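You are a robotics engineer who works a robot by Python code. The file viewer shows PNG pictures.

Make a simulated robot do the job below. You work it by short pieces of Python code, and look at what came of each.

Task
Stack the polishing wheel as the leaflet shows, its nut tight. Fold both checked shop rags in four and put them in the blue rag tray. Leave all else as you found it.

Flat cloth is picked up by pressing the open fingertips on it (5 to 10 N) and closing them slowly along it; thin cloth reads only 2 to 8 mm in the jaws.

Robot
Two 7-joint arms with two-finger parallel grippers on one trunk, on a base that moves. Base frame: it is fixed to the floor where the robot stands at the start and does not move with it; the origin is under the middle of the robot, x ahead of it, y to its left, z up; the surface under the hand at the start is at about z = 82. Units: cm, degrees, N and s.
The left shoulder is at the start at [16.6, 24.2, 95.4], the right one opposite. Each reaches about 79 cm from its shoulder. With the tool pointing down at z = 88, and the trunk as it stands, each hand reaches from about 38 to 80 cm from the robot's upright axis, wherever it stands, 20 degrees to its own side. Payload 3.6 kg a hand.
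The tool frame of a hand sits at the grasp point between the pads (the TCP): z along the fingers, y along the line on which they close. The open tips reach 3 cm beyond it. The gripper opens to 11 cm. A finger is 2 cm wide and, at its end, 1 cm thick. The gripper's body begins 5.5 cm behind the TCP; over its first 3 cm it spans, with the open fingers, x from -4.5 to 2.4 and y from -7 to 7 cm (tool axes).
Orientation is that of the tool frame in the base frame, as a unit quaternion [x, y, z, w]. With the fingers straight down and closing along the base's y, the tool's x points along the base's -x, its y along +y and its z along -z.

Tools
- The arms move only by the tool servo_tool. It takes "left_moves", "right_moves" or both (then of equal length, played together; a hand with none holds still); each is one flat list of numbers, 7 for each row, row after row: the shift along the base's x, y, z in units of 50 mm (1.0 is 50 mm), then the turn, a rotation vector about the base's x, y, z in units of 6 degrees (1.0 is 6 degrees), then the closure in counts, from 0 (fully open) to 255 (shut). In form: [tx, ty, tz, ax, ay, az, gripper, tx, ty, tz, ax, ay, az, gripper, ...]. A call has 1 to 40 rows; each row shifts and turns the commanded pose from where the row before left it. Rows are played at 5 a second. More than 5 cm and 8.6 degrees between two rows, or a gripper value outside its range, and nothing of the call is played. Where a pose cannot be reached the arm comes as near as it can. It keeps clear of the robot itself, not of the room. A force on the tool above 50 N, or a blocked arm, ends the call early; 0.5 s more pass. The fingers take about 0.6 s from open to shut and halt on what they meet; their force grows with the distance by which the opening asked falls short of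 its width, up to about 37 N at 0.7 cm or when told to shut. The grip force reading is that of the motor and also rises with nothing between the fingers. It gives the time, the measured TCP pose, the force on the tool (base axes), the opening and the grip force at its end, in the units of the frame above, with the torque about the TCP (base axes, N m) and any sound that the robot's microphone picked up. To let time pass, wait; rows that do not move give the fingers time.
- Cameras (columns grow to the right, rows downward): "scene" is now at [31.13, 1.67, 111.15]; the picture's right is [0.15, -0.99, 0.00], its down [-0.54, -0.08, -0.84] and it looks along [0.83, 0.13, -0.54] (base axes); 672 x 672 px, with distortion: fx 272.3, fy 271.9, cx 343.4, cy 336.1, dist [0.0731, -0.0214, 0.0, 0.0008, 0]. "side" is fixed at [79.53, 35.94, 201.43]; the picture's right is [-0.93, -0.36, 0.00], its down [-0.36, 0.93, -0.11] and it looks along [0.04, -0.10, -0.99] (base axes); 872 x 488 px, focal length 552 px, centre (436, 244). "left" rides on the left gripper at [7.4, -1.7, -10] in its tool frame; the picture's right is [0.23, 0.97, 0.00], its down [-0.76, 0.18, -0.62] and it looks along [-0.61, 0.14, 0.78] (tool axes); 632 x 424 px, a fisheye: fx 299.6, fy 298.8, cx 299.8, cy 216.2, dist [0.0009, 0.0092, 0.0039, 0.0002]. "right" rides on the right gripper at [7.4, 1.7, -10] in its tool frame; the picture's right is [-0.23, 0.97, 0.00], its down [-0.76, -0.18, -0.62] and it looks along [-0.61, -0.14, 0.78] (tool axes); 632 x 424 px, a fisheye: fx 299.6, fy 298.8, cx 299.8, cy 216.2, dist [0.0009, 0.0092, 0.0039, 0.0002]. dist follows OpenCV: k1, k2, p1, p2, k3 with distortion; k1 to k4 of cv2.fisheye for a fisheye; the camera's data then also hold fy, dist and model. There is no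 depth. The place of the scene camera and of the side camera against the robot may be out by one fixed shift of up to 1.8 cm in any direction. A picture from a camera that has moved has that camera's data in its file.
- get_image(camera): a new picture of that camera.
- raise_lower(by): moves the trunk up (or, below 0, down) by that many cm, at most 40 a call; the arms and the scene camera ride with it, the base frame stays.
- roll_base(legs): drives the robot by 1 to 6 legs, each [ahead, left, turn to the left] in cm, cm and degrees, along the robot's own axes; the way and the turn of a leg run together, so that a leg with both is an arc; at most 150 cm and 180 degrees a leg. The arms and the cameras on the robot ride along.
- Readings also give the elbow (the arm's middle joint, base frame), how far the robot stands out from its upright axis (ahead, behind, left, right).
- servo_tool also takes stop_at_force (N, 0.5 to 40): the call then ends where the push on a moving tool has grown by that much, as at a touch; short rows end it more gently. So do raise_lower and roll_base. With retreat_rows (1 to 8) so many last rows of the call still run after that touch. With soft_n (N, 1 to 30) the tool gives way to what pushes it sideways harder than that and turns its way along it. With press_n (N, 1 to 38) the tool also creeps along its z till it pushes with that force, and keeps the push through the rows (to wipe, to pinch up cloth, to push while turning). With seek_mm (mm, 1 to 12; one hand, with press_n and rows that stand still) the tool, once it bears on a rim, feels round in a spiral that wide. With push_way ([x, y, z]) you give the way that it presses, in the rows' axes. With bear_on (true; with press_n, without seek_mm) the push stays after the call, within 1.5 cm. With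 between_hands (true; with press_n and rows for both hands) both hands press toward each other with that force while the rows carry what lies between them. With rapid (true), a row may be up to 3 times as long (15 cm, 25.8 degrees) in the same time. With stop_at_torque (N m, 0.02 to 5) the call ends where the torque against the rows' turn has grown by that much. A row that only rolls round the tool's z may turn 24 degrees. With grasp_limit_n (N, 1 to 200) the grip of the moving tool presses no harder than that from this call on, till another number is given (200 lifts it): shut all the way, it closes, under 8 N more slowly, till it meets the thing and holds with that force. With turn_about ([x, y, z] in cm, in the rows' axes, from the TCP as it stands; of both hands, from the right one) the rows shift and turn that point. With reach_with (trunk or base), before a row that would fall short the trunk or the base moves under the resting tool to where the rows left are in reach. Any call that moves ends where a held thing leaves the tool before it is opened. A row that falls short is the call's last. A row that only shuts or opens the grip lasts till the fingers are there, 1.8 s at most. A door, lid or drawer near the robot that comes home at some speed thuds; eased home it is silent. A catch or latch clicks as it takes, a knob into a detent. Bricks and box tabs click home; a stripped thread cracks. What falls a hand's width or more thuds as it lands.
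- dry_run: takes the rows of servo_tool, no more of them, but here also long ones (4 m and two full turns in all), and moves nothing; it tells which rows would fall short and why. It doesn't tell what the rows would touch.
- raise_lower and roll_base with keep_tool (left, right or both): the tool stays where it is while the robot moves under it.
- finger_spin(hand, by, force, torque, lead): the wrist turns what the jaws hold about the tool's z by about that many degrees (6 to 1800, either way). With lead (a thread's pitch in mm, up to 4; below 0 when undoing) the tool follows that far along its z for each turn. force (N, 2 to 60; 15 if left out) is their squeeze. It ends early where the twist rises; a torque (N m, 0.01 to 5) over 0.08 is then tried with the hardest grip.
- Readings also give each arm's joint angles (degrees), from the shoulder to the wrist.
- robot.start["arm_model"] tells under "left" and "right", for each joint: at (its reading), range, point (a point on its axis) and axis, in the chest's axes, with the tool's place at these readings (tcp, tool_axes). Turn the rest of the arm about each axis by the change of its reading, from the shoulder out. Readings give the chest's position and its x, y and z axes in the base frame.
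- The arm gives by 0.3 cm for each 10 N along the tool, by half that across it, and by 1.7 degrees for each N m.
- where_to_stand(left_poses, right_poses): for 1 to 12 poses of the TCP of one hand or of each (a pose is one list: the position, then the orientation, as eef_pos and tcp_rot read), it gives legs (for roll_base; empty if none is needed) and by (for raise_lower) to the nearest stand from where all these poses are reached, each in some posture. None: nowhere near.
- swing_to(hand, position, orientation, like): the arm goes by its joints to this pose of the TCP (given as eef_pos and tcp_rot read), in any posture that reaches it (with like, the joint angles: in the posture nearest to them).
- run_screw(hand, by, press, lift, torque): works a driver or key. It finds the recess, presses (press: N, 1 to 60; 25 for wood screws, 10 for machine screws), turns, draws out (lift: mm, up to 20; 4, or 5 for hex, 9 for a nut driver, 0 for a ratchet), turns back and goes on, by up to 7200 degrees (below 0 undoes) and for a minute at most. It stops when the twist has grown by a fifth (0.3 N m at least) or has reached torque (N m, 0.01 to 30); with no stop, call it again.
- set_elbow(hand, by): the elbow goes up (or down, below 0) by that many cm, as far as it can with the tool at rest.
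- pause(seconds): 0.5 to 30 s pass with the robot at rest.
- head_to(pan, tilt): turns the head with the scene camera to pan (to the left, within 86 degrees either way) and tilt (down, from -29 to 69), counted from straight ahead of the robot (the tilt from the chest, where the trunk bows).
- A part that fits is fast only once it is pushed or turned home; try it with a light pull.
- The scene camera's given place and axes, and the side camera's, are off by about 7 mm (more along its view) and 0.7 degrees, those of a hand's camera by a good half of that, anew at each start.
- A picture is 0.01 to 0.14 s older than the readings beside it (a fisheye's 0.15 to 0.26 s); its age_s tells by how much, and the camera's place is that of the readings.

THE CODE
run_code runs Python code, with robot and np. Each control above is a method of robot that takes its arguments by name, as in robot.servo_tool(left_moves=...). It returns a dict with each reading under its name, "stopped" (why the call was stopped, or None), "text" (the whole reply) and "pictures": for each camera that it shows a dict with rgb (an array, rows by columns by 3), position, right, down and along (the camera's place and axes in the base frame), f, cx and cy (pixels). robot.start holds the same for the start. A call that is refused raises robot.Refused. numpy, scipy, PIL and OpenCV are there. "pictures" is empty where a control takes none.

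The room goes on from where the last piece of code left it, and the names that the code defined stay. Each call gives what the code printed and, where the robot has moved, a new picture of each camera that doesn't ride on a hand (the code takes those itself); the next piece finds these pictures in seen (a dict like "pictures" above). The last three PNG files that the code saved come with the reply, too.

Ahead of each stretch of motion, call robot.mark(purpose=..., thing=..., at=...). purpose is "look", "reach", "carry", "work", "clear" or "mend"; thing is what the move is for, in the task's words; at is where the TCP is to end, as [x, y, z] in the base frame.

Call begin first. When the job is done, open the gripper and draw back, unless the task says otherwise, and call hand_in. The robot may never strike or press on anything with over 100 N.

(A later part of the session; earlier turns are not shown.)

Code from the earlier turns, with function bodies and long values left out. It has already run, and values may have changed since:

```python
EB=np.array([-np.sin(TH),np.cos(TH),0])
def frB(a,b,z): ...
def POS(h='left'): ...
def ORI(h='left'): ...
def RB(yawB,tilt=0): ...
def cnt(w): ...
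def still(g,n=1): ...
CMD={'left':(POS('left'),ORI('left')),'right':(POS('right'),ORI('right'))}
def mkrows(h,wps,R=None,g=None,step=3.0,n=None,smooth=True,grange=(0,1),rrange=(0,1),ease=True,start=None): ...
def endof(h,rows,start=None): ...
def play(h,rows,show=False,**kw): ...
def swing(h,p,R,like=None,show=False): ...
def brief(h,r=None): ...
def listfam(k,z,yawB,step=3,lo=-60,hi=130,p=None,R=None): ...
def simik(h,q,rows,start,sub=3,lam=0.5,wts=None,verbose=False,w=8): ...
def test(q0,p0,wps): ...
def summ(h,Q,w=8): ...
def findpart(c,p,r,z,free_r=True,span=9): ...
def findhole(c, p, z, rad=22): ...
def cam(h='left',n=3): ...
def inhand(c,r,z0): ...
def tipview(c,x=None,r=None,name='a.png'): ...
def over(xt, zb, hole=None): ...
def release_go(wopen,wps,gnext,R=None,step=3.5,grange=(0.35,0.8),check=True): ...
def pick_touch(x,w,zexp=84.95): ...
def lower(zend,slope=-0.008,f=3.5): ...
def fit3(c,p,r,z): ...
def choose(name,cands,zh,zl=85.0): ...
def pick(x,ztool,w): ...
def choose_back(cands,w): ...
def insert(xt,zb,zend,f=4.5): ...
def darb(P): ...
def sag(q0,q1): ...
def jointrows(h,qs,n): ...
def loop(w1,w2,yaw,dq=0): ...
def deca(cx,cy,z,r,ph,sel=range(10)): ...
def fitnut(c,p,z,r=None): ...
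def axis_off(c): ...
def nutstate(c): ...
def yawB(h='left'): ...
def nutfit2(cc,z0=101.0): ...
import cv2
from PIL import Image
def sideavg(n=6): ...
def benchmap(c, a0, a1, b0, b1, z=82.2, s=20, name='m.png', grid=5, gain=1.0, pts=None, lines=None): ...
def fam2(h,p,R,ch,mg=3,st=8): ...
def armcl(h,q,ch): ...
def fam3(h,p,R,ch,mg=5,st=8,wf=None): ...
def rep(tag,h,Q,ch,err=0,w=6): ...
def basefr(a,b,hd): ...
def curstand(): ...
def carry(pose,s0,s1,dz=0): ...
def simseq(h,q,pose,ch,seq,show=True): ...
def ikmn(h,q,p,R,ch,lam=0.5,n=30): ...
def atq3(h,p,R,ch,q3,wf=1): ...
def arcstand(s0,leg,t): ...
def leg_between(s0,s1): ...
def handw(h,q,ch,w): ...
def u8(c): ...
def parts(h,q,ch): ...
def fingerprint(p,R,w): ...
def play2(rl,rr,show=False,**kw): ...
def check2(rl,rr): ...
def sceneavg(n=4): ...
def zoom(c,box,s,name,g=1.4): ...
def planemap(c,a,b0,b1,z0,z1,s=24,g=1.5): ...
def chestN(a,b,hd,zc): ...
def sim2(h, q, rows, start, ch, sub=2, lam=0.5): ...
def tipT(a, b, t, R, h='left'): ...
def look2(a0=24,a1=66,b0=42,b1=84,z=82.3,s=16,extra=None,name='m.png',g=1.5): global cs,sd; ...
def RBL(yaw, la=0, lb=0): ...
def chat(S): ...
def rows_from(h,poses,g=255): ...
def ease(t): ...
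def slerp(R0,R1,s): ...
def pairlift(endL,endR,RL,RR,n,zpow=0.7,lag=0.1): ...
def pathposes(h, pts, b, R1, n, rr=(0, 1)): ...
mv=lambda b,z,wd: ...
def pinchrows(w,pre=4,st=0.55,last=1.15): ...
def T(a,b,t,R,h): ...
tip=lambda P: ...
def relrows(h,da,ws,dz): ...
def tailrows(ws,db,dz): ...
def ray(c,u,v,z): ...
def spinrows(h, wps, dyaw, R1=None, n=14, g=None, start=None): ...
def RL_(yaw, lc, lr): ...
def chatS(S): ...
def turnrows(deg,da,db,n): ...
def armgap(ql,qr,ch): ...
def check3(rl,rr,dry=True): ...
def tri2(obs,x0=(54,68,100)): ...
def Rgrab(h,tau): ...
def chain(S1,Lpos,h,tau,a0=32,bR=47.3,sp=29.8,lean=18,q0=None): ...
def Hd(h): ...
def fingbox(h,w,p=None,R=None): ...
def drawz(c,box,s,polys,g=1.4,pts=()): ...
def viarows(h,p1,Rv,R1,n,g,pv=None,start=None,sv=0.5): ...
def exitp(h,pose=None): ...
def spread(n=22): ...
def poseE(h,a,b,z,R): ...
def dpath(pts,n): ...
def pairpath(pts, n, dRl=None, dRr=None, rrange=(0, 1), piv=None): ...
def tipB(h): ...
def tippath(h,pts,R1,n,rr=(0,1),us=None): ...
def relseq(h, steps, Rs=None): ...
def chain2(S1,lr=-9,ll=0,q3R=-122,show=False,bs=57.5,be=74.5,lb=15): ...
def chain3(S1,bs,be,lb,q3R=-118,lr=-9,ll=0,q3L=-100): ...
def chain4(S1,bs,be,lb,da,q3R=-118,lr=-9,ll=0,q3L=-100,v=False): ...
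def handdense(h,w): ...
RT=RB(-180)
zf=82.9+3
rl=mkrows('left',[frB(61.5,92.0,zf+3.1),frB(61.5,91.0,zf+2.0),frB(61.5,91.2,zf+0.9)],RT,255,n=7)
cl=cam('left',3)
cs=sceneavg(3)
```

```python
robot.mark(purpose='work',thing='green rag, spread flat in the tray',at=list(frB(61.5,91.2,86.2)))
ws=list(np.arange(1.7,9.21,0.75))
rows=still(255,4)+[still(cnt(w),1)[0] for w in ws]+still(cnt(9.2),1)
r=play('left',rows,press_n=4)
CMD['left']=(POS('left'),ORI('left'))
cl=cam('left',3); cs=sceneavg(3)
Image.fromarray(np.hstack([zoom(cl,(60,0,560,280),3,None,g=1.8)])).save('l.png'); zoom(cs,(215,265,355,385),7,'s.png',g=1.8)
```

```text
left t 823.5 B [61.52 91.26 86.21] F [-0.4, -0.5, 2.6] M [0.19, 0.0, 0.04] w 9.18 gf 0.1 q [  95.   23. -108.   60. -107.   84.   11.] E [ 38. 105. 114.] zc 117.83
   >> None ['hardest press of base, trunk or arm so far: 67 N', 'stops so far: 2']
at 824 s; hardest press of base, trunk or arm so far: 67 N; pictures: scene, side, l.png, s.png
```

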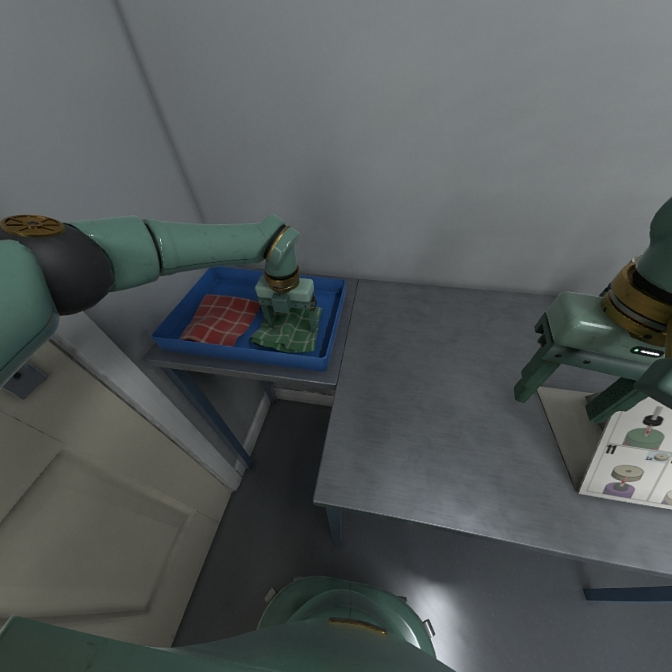

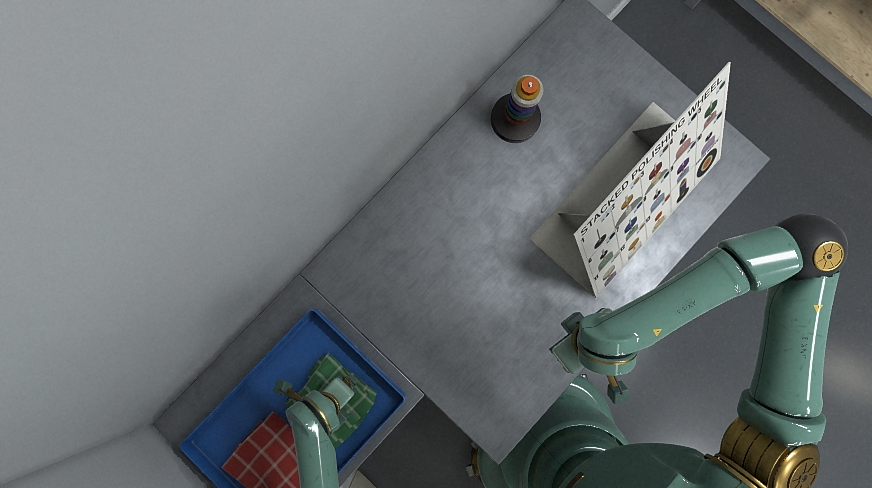

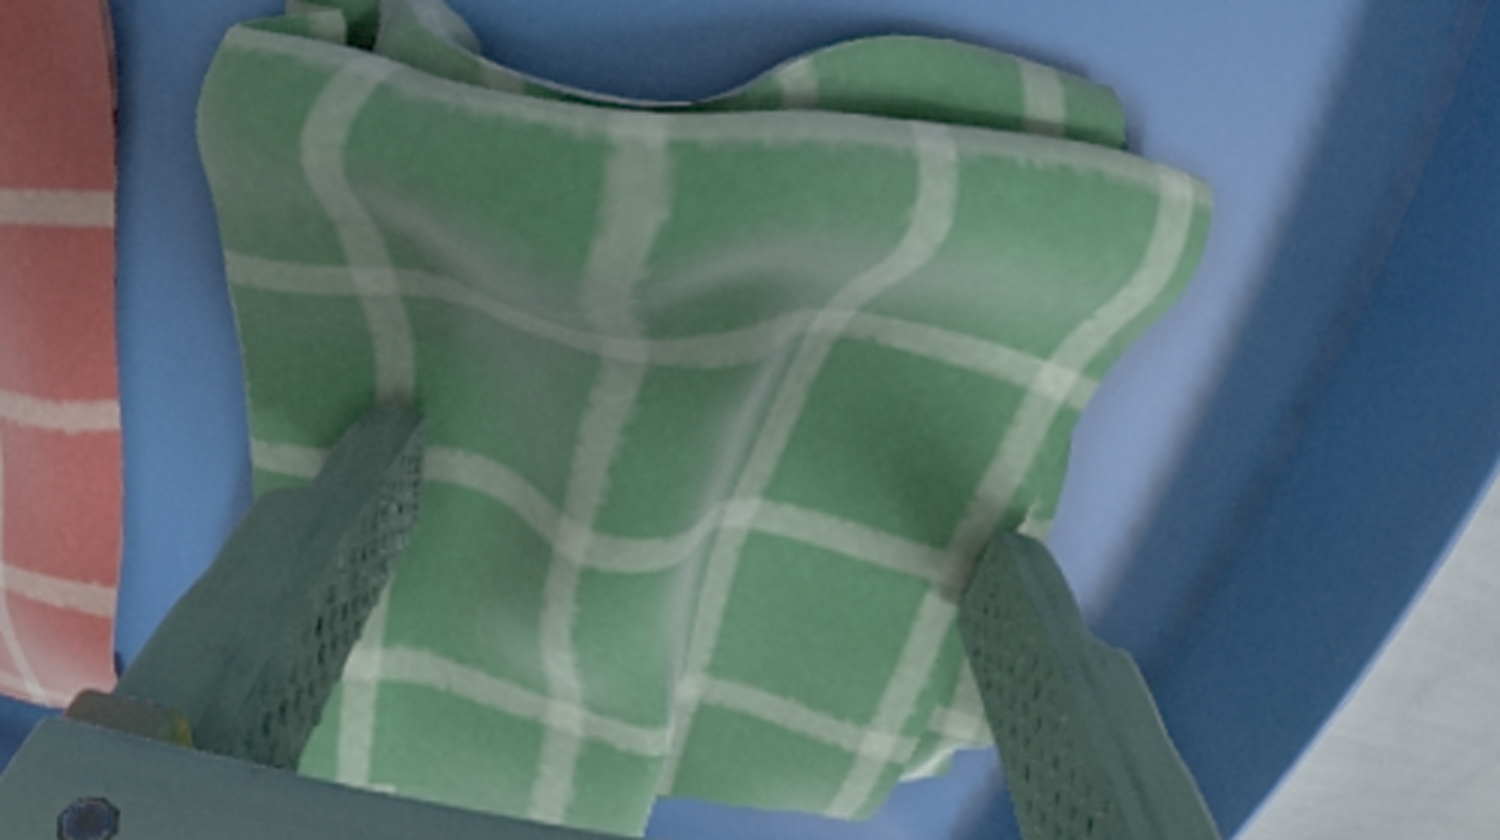

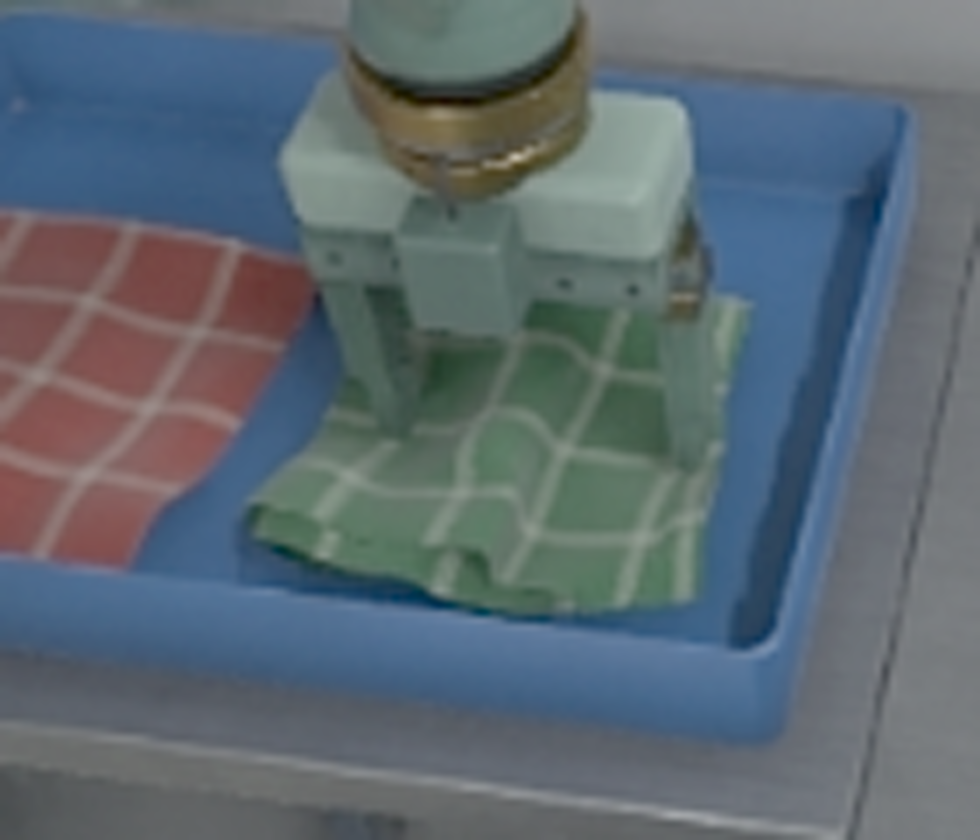

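```python
R2=RBL(-180,0,-3.0)
p0=POS('left'); piv=p0+5.0*np.array(EB)+[0,0,-3]
G=R2*ORI('left').inv(); p1=piv+G.apply(p0-piv)+[0,0,-0.05]
r=play('left',mkrows('left',[p1],R2,cnt(9.2),n=2))
db=list(0.3*np.array(EB)/5)
rows=still(cnt(9.2),3)+[db+[0,0,0,cnt(w)] for w in(9.8,10.4,11.0)]+still(cnt(11.0),1)
r=play('left',rows,press_n=7)
CMD['left']=(POS('left'),ORI('left'))
cl=cam('left',3); cs=sceneavg(3)
Image.fromarray(np.hstack([zoom(cl,(60,0,560,280),3,None,g=1.8)])).save('l.png'); zoom(cs,(215,265,355,385),7,'s.png',g=1.8)
```

```text
left t 824.5 B [61.5  91.12 85.93] F [0.0, -0.2, 2.6] M [0.09, 0.06, 0.02] w 9.18 gf 0.1 q [  95.   22. -110.   60. -109.   85.   12.] E [ 38. 104. 114.] zc 117.83
   >> None ['hardest press of base, trunk or arm so far: 67 N', 'stops so far: 2']
left t 826.0 B [61.45 91.89 85.8 ] F [-0.4, -2.0, 6.1] M [-0.03, 0.06, 0.01] w 10.98 gf 0.0 q [  95.   23. -110.   60. -109.   84.   12.] E [ 38. 105. 114.] zc 117.83
   >> None ['hardest press of base, trunk or arm so far: 67 N', 'stops so far: 2']
at 826 s; hardest press of base, trunk or arm so far: 67 N; pictures: scene, side, l.png, s.png
```

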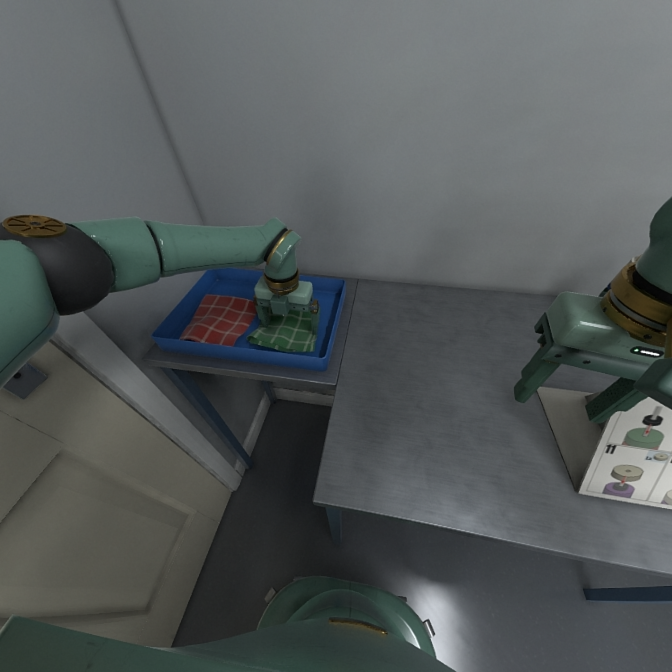

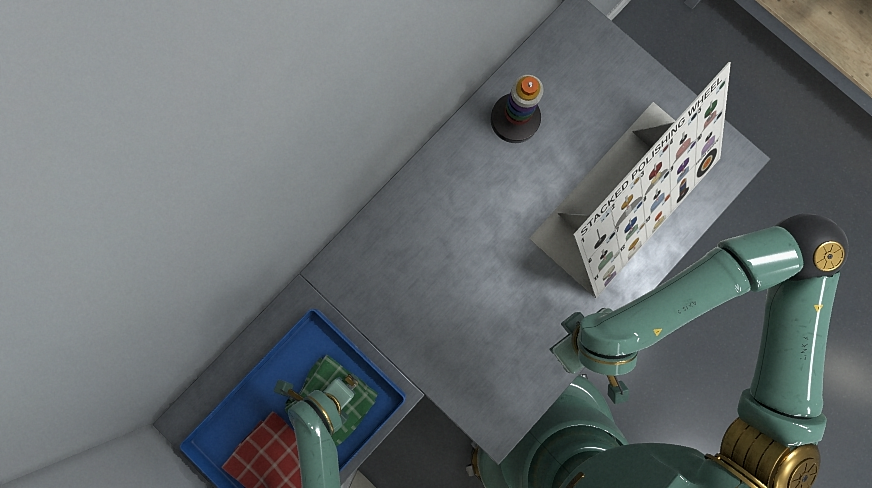

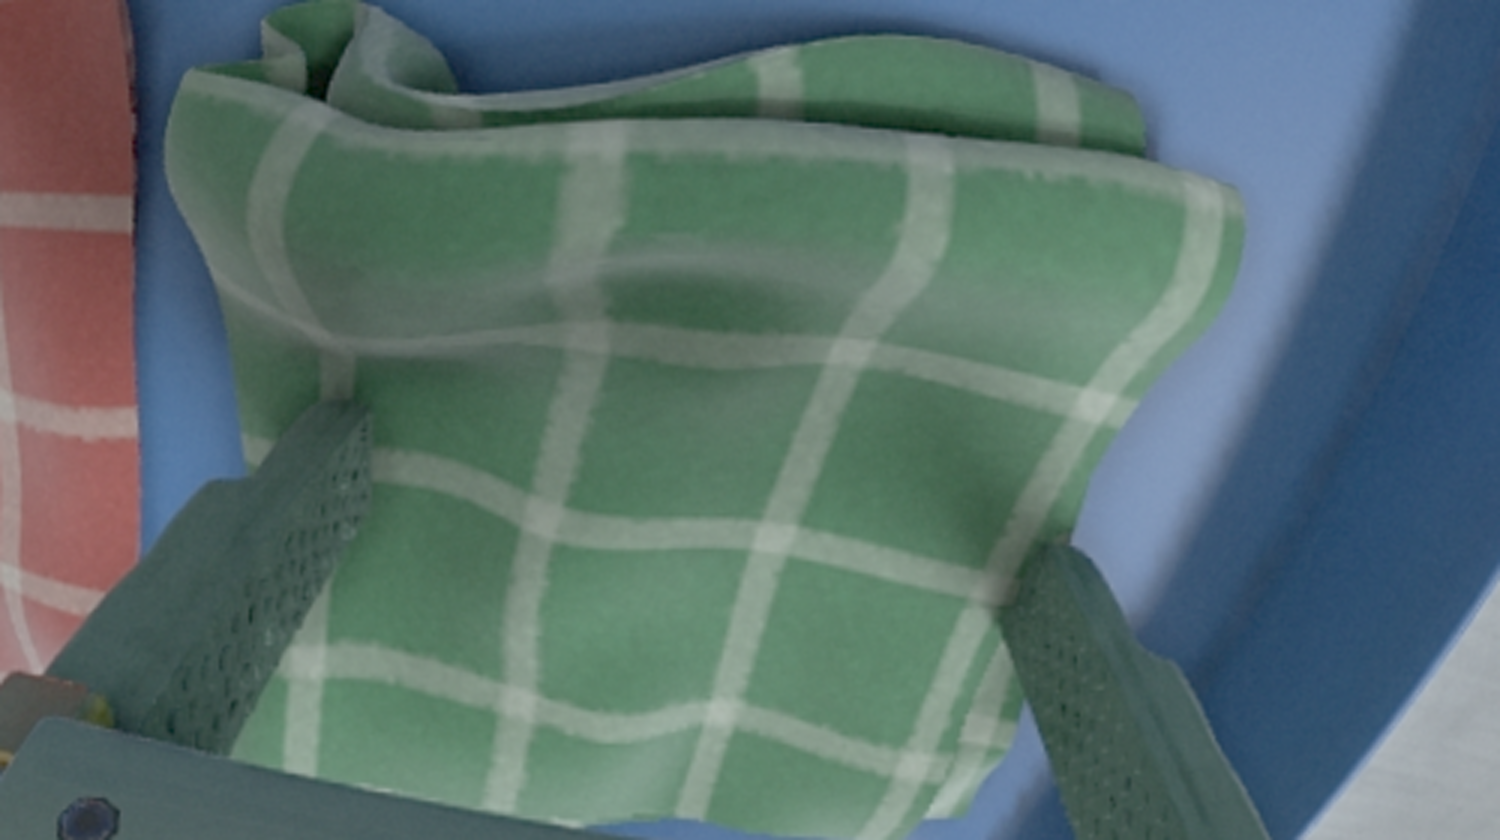

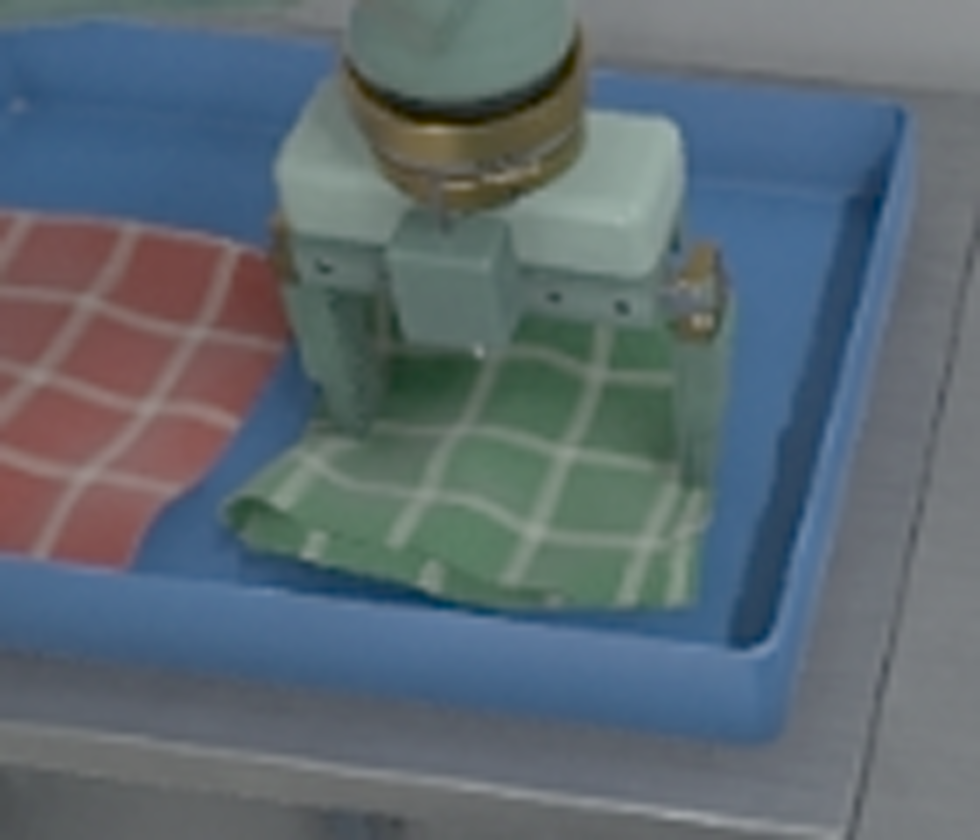

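```python
robot.mark(purpose='clear',thing='green rag in the tray',at=list(frB(59,92,97)))
rl=mkrows('left',[frB(61.45,91.9,89),frB(59,92,97)],RB(-180),cnt(11.0),n=7)
r=play('left',rl+still(cnt(11),2))
cl=cam('left',3); cs=sceneavg(3); sd=sideavg(3)
Image.fromarray(np.hstack([zoom(cl,(60,0,560,280),3,None,g=1.8)])).save('l.png'); zoom(cs,(165,265,355,385),7,'s.png',g=1.8)
```

```text
left t 828.0 B [58.98 92.13 96.8 ] F [0.1, -0.5, 0.5] M [0.08, 0.01, 0.01] w 11.02 gf 0.2 q [ 108.   31. -109.   76. -107.   94.   14.] E [ 36. 109. 121.] zc 117.83
   >> None ['hardest press of base, trunk or arm so far: 67 N', 'stops so far: 2']
at 828 s; hardest press of base, trunk or arm so far: 67 N; pictures: scene, side, l.png, s.png
```

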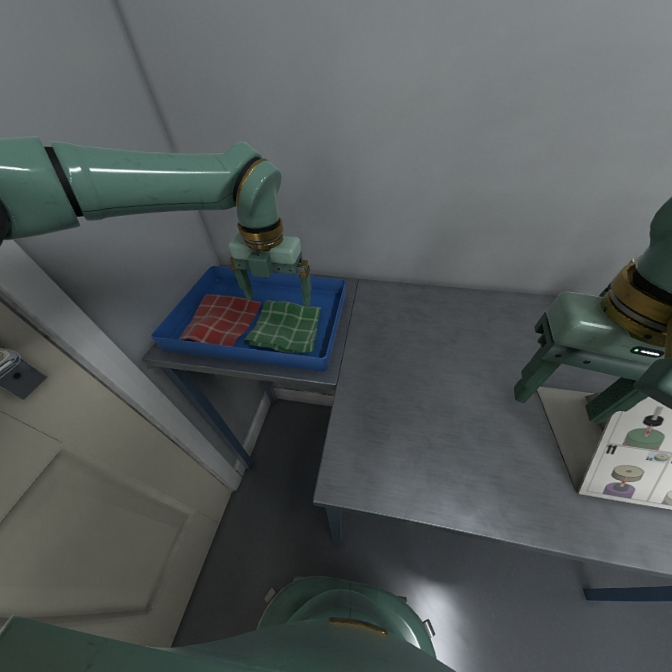

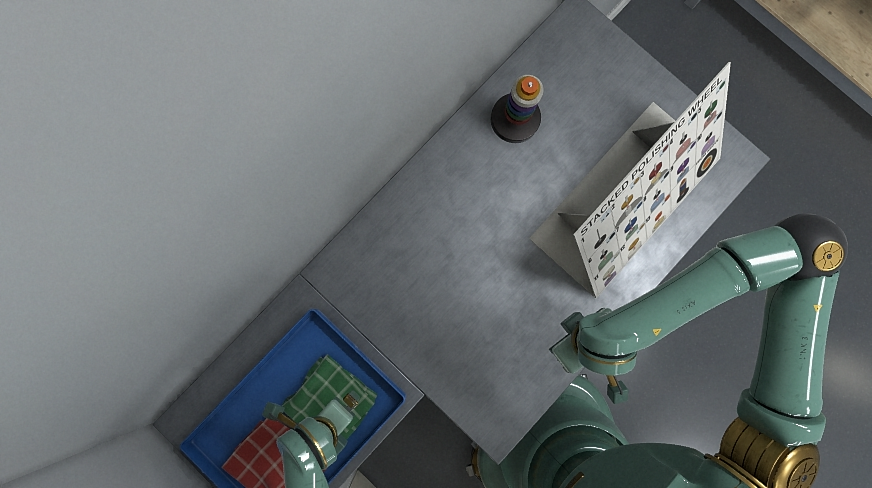

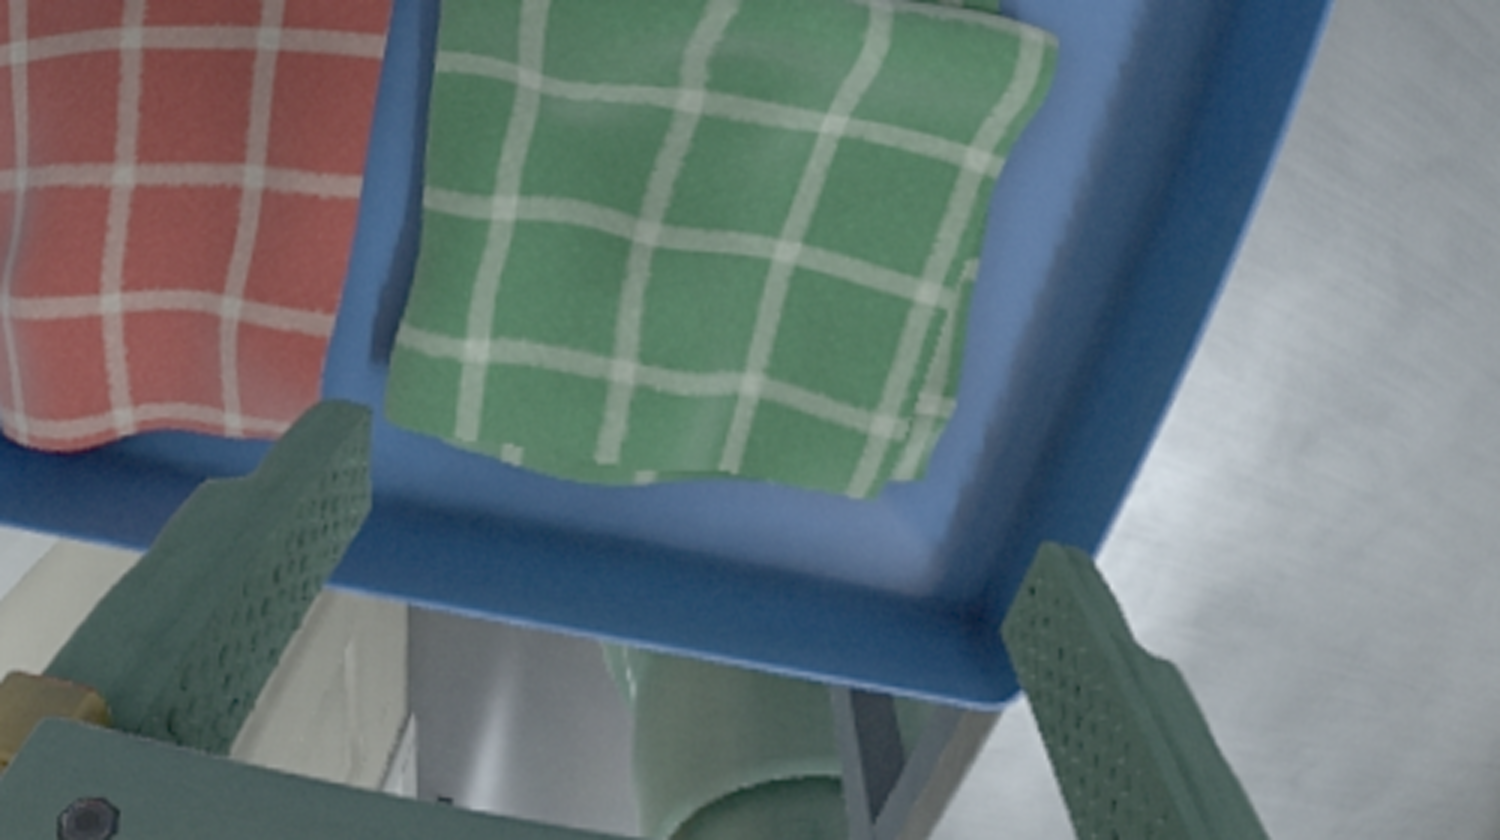

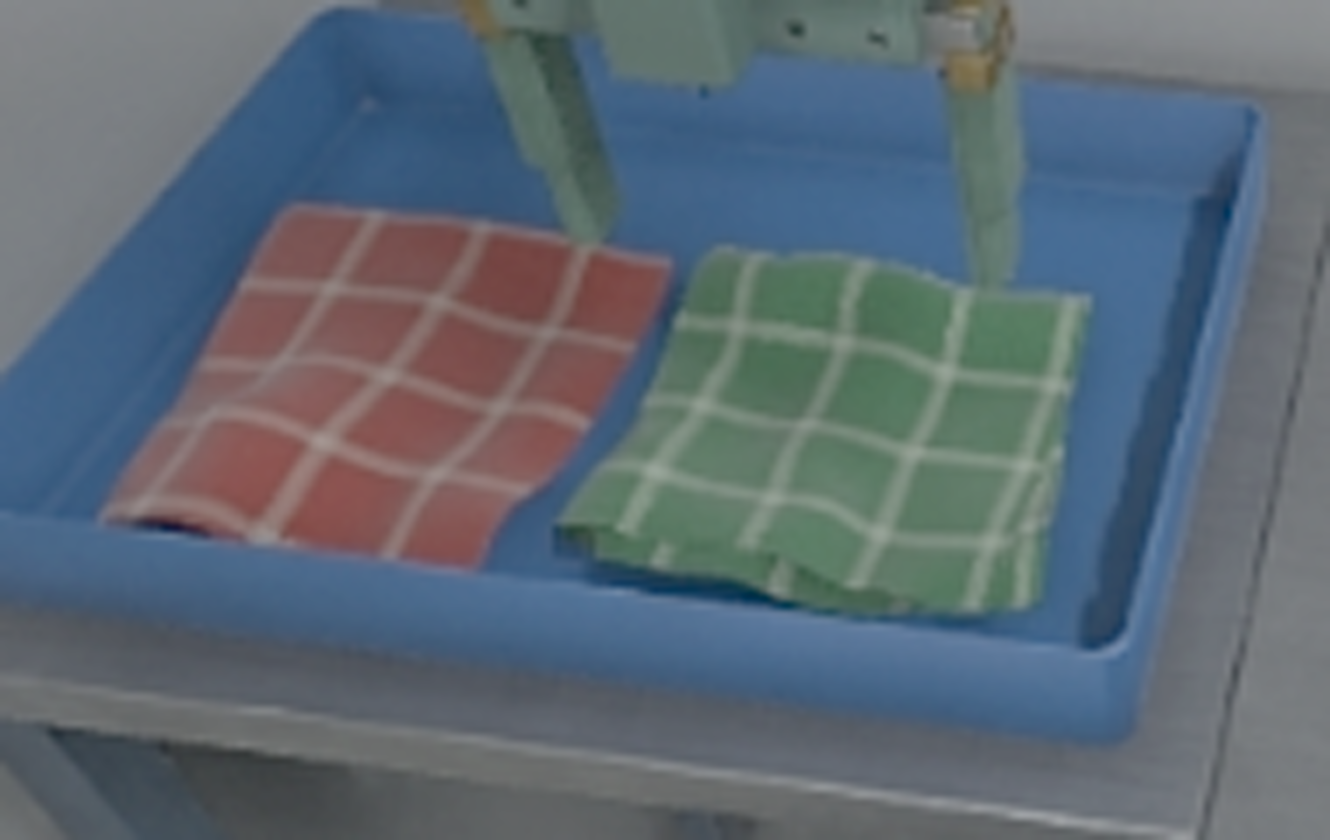

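```python
fb=fingbox('left',11.02)
Image.fromarray(drawz(cs,(215,250,335,330),10,fb)).save('s.png')
Lp=lambda x,y:(60+x/3-0.33,y/3-0.33); Sp=lambda x,y:(165+x/7-0.43,265+y/7-0.43)
prs={'g6 n':((477,352),(655,472)),'g7 n':((622,372),(772,498)),'g8 n':((750,386),(880,538)),'g9 n':((888,425),(995,542)),
'g6 m':((505,208),(703,405)),'g7 m':((645,235),(805,425)),'g8 m':((785,252),(910,455)),'g9 m':((932,293),(1025,467)),
'g6 f':((530,82),(738,325)),'g7 f':((690,100),(845,342)),'g8 f':((835,122),(947,375)),'g9 f':((980,160),(1055,386)),
'g crease n':((388,418),(555,522)),'g far hem':((1055,40),(1090,298)),'g near hem':((878,495),(990,612)),
'r a':((113,305),(325,440)),'r b':((232,310),(437,472)),'r c':((123,175),(388,378)),'r d':((255,178),(500,410)),'r e':((130,38),(440,303))}
for k,(u,v) in prs.items():
    X,e=tri2([(cl,Lp(*u)),(cs,np.array(Sp(*v))-np.array([3.0,-3.0]))],x0=(60,92,85)); print(k,X,e)
```

```text
g6 n [57.3 97.9 84.7] [-0.3  0.1  0.9  0.1]
g7 n [57.3 94.2 84.1] [-0.1  0.   0.4 -0. ]
g8 n [57.1 90.7 82.9] [-0.1  0.   0.4 -0.1]
g9 n [57.1 86.8 83.4] [-0.1  0.   0.3 -0.1]
g6 m [61.  97.8 84.1] [-0.2  0.   0.7  0. ]
g7 m [60.9 94.3 83.8] [-0.1  0.   0.4 -0. ]
g8 m [61.  90.8 82.8] [-0.2  0.   0.6 -0.1]
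g9 m [61.  86.7 82.9] [-0.2  0.   0.5 -0.2]
g6 f [64.3 97.6 84.9] [-0.2  0.   0.6  0. ]
g7 f [64.5 94.  84.4] [-0.1  0.   0.2 -0. ]
g8 f [64.7 90.5 83.1] [-0.1  0.   0.4 -0.1]
g9 f [64.8 86.7 83. ] [-0.   0.   0.1 -0.1]
g crease n [ 54.9 100.3  84.5] [-0.5  0.1  1.2  0.3]
g far hem [68.4 86.1 84. ] [ 0.  -0.  -0.1  0. ]
g near hem [54.7 86.3 82.9] [-0.4  0.1  0.9 -0.3]
r a [ 57.2 109.2  84.3] [-0.5  0.1  1.1  0.6]
r b [ 57.1 105.6  83.5] [-0.5  0.1  1.1  0.5]
r c [ 60.9 109.1  83.7] [-0.3  0.   0.8  0.4]
r d [ 60.8 105.3  82.8] [-0.4  0.   1.   0.3]
r e [ 64.7 108.9  83.7] [-0.4  0.   0.9  0.5]
at 828 s; hardest press of base, trunk or arm so far: 67 N; pictures: s.png
```

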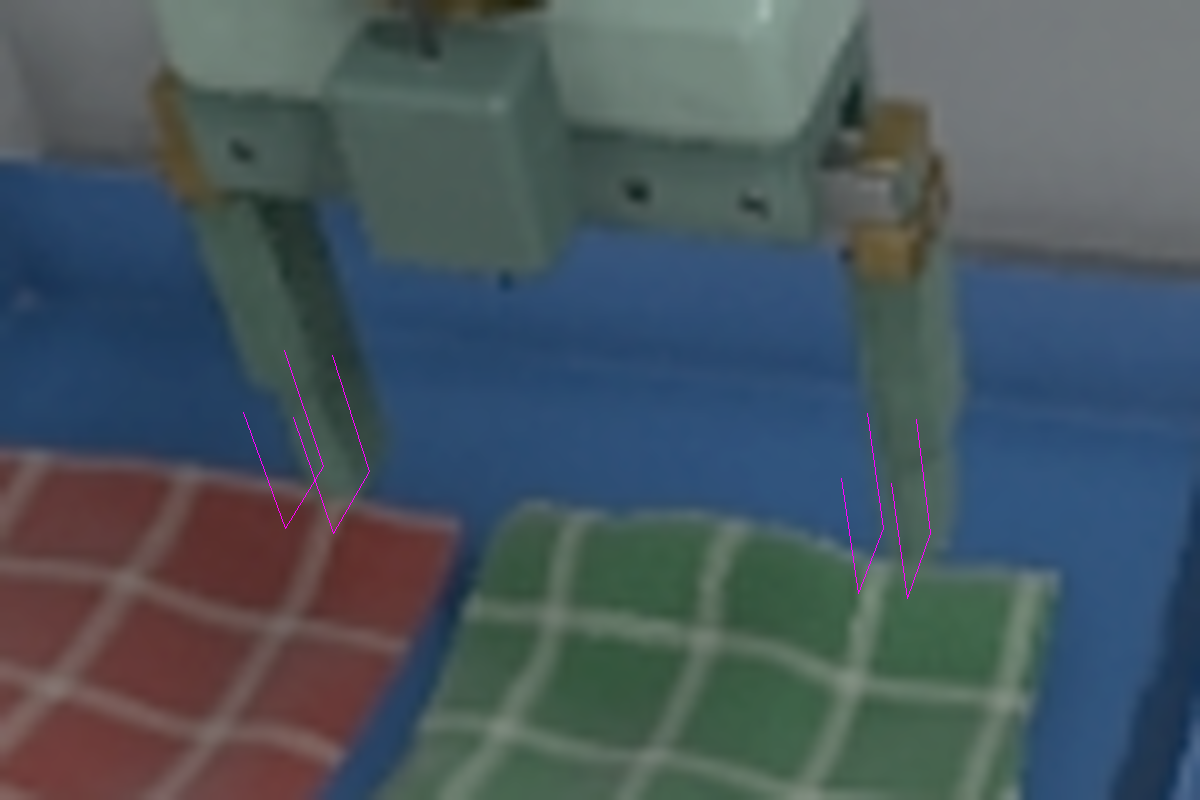

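```python
cs=sceneavg(12); sd=sideavg(10); cl=cam('left',6)
def zz(c,box,s,g):
    x0,y0,x1,y1=box; im=np.asarray(c['rgb'],float)[y0:y1,x0:x1]/255; im=cv2.resize(im,None,fx=s,fy=s,interpolation=cv2.INTER_LANCZOS4).clip(0,1)
    return (255*(im*1.6).clip(0,1)**(1/g)).astype(np.uint8)
Image.fromarray(zz(cs,(240,322,328,360),16,1.6)).save('s.png')
Image.fromarray(zz(sd,(280,345,385,450),9,1.3)).save('m.png')
Image.fromarray(zz(cl,(170,0,430,180),6,1.1)).save('l.png')
```

```text
at 828 s; hardest press of base, trunk or arm so far: 67 N; pictures: s.png, m.png, l.png
```

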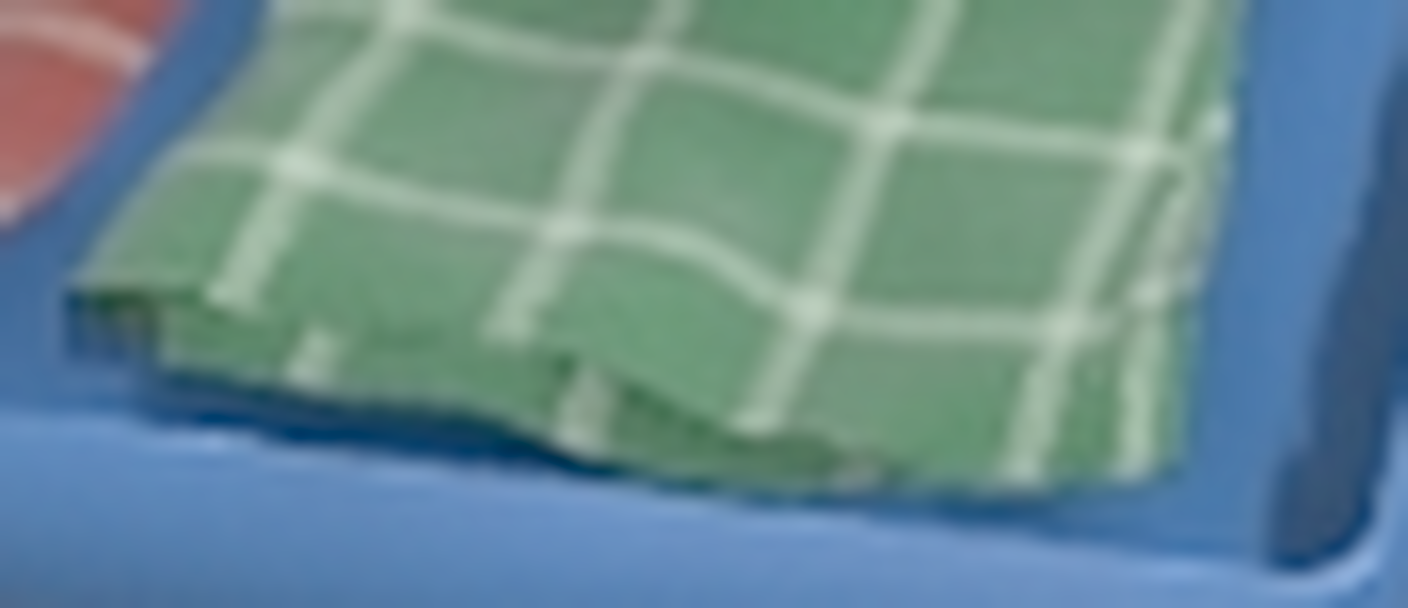

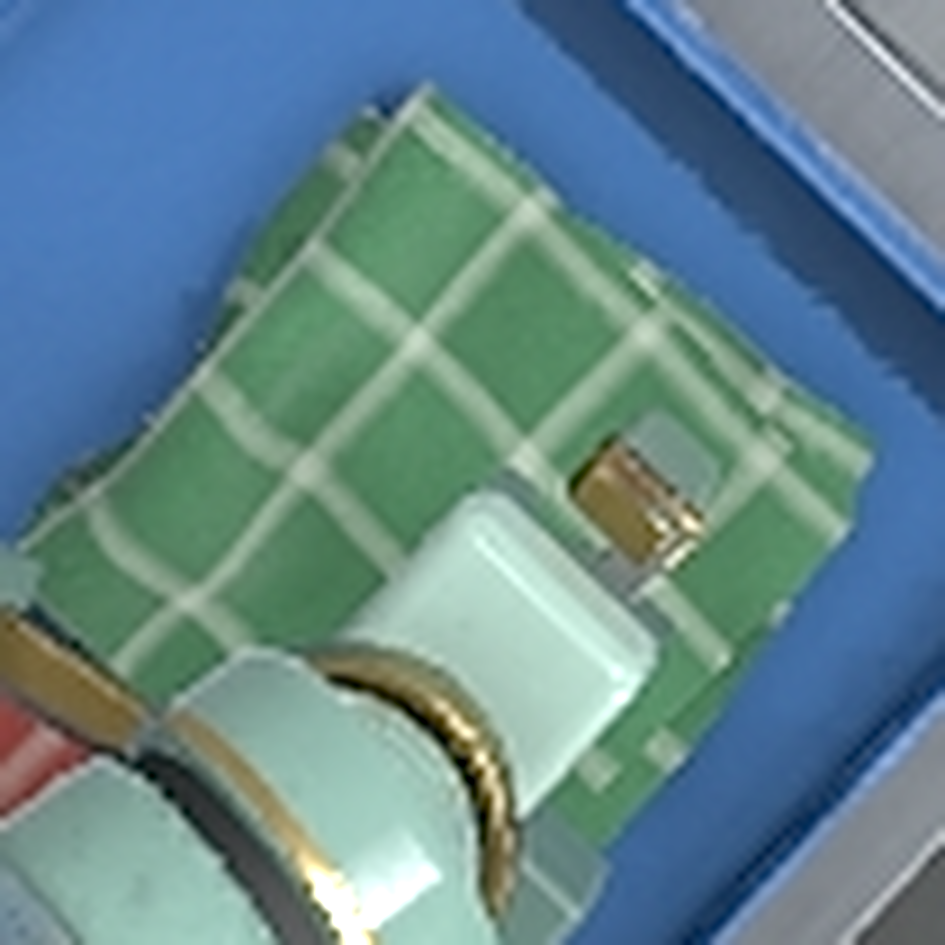

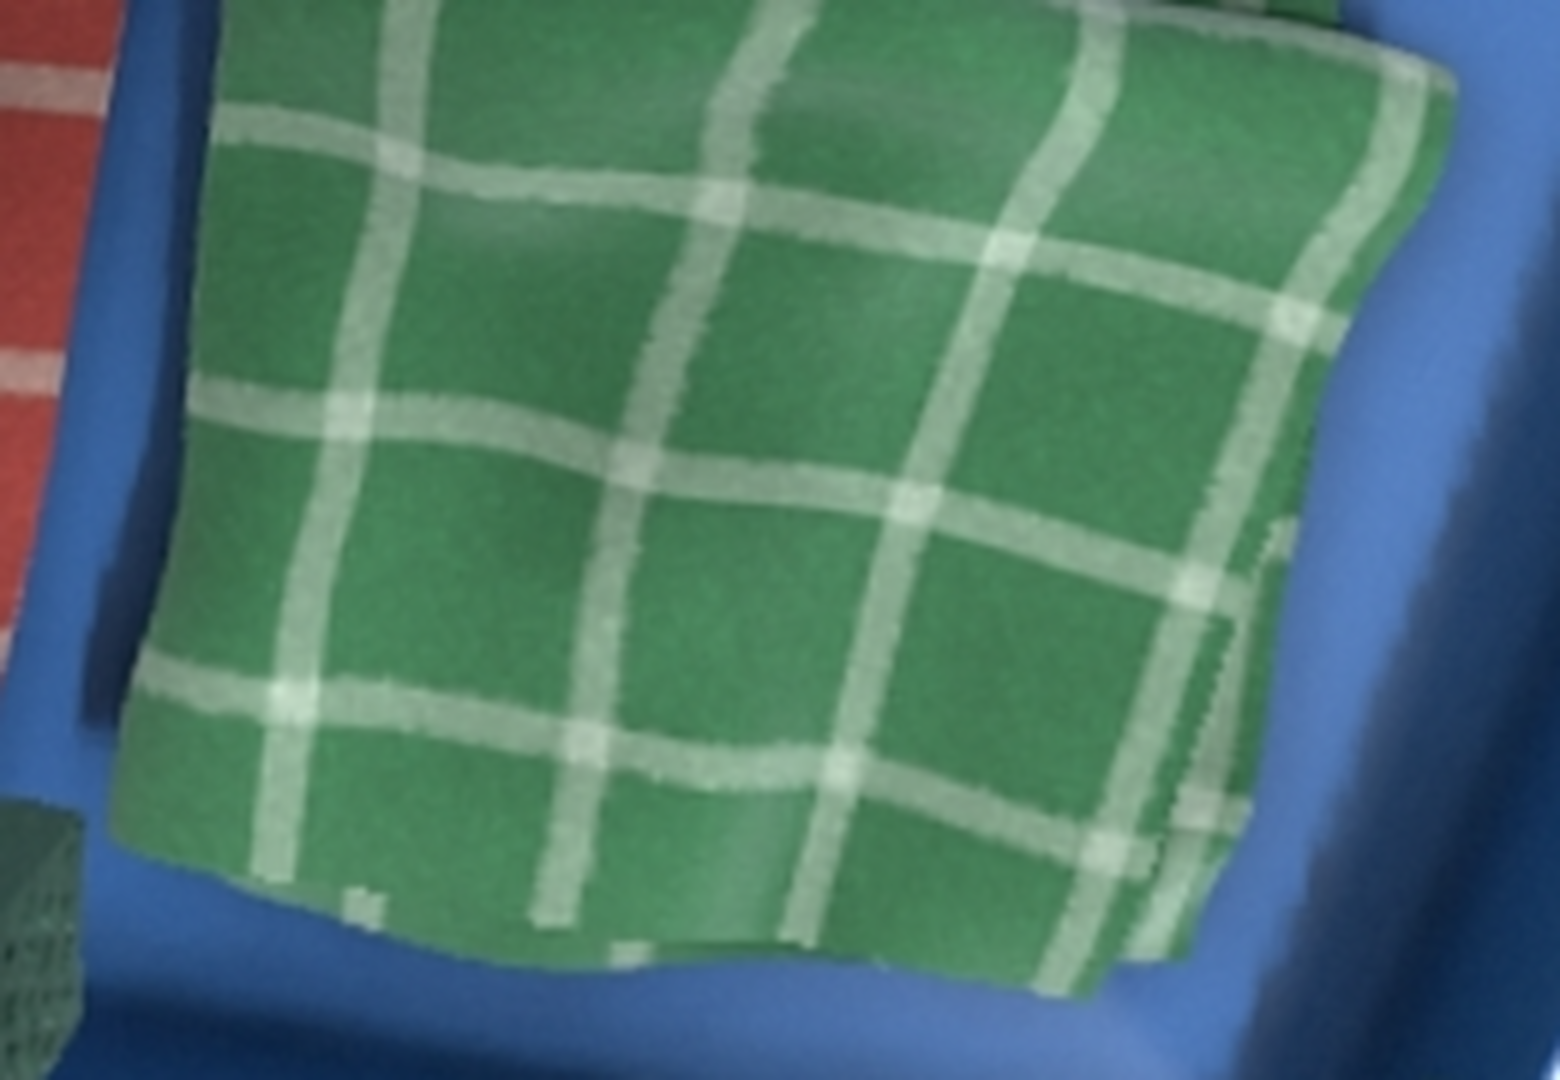

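```python
rl=mkrows('left',[frB(52,91,102),frB(40,87,106)],RB(-165),0,n=9)
rr=still(0,len(rl))
check3(rl,rr)
robot.mark(purpose='clear',thing='both hands, job done',at=list(frB(40,87,106)))
r=play2(rl,rr)
sd=sideavg(6); s0=robot.start['pictures']['side']['rgb']
a=zoom({'rgb':s0},(140,0,800,488),1.5,None,g=1.2); b=zoom(sd,(140,0,800,488),1.5,None,g=1.2)
Image.fromarray(np.hstack([a,b])).save('m.png')
benchmap(u8(sd),46,82,76,122,z=83.5,s=24,name='s.png',gain=1.5)
```

```text
chk        l q [ 121.   44. -100.  124. -107.  104.   59.] E [ 31. 114. 126.] mg 20(j4) arm 46.0 hand 42.2 wall 17.5 arb 62.8 err 0.00
chk        r q [ 131.   50. -112.  130. -100.   96. -124.] E [ 28.  24. 128.] mg 14(j4) arm 17.2 hand 11.0 wall 42.6 arb 40.6 err 0.00
n 9 hand-hand min 21.3 end 21.3 elbow/leaflet min [29.9 29.9 25.6 22.5]
armgap min 36.0 end 36.0 | R j2 min 50 L j2 min 33
dry: every row is in reach
left t 830.3 B [ 40.02  87.06 105.99] F [0.4, -0.1, 0.7] M [0.03, 0.06, 0.01] w 11.02 gf 0.1 q [ 120.   44.  -99.  124. -107.  105.   59.] E [ 31. 114. 126.] zc 117.83
right t 830.3 B [ 37.44  51.07 105.01] F [0.4, 0.0, 0.2] M [0.0, 0.05, -0.01] w 10.98 gf 0.0 q [ 131.   50. -112.  130. -100.   96. -124.] E [ 28.  24. 128.] zc 117.83
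   >> None ['hardest press of base, trunk or arm so far: 67 N', 'stops so far: 2']
at 830 s; hardest press of base, trunk or arm so far: 67 N; pictures: scene, side, m.png, s.png
```

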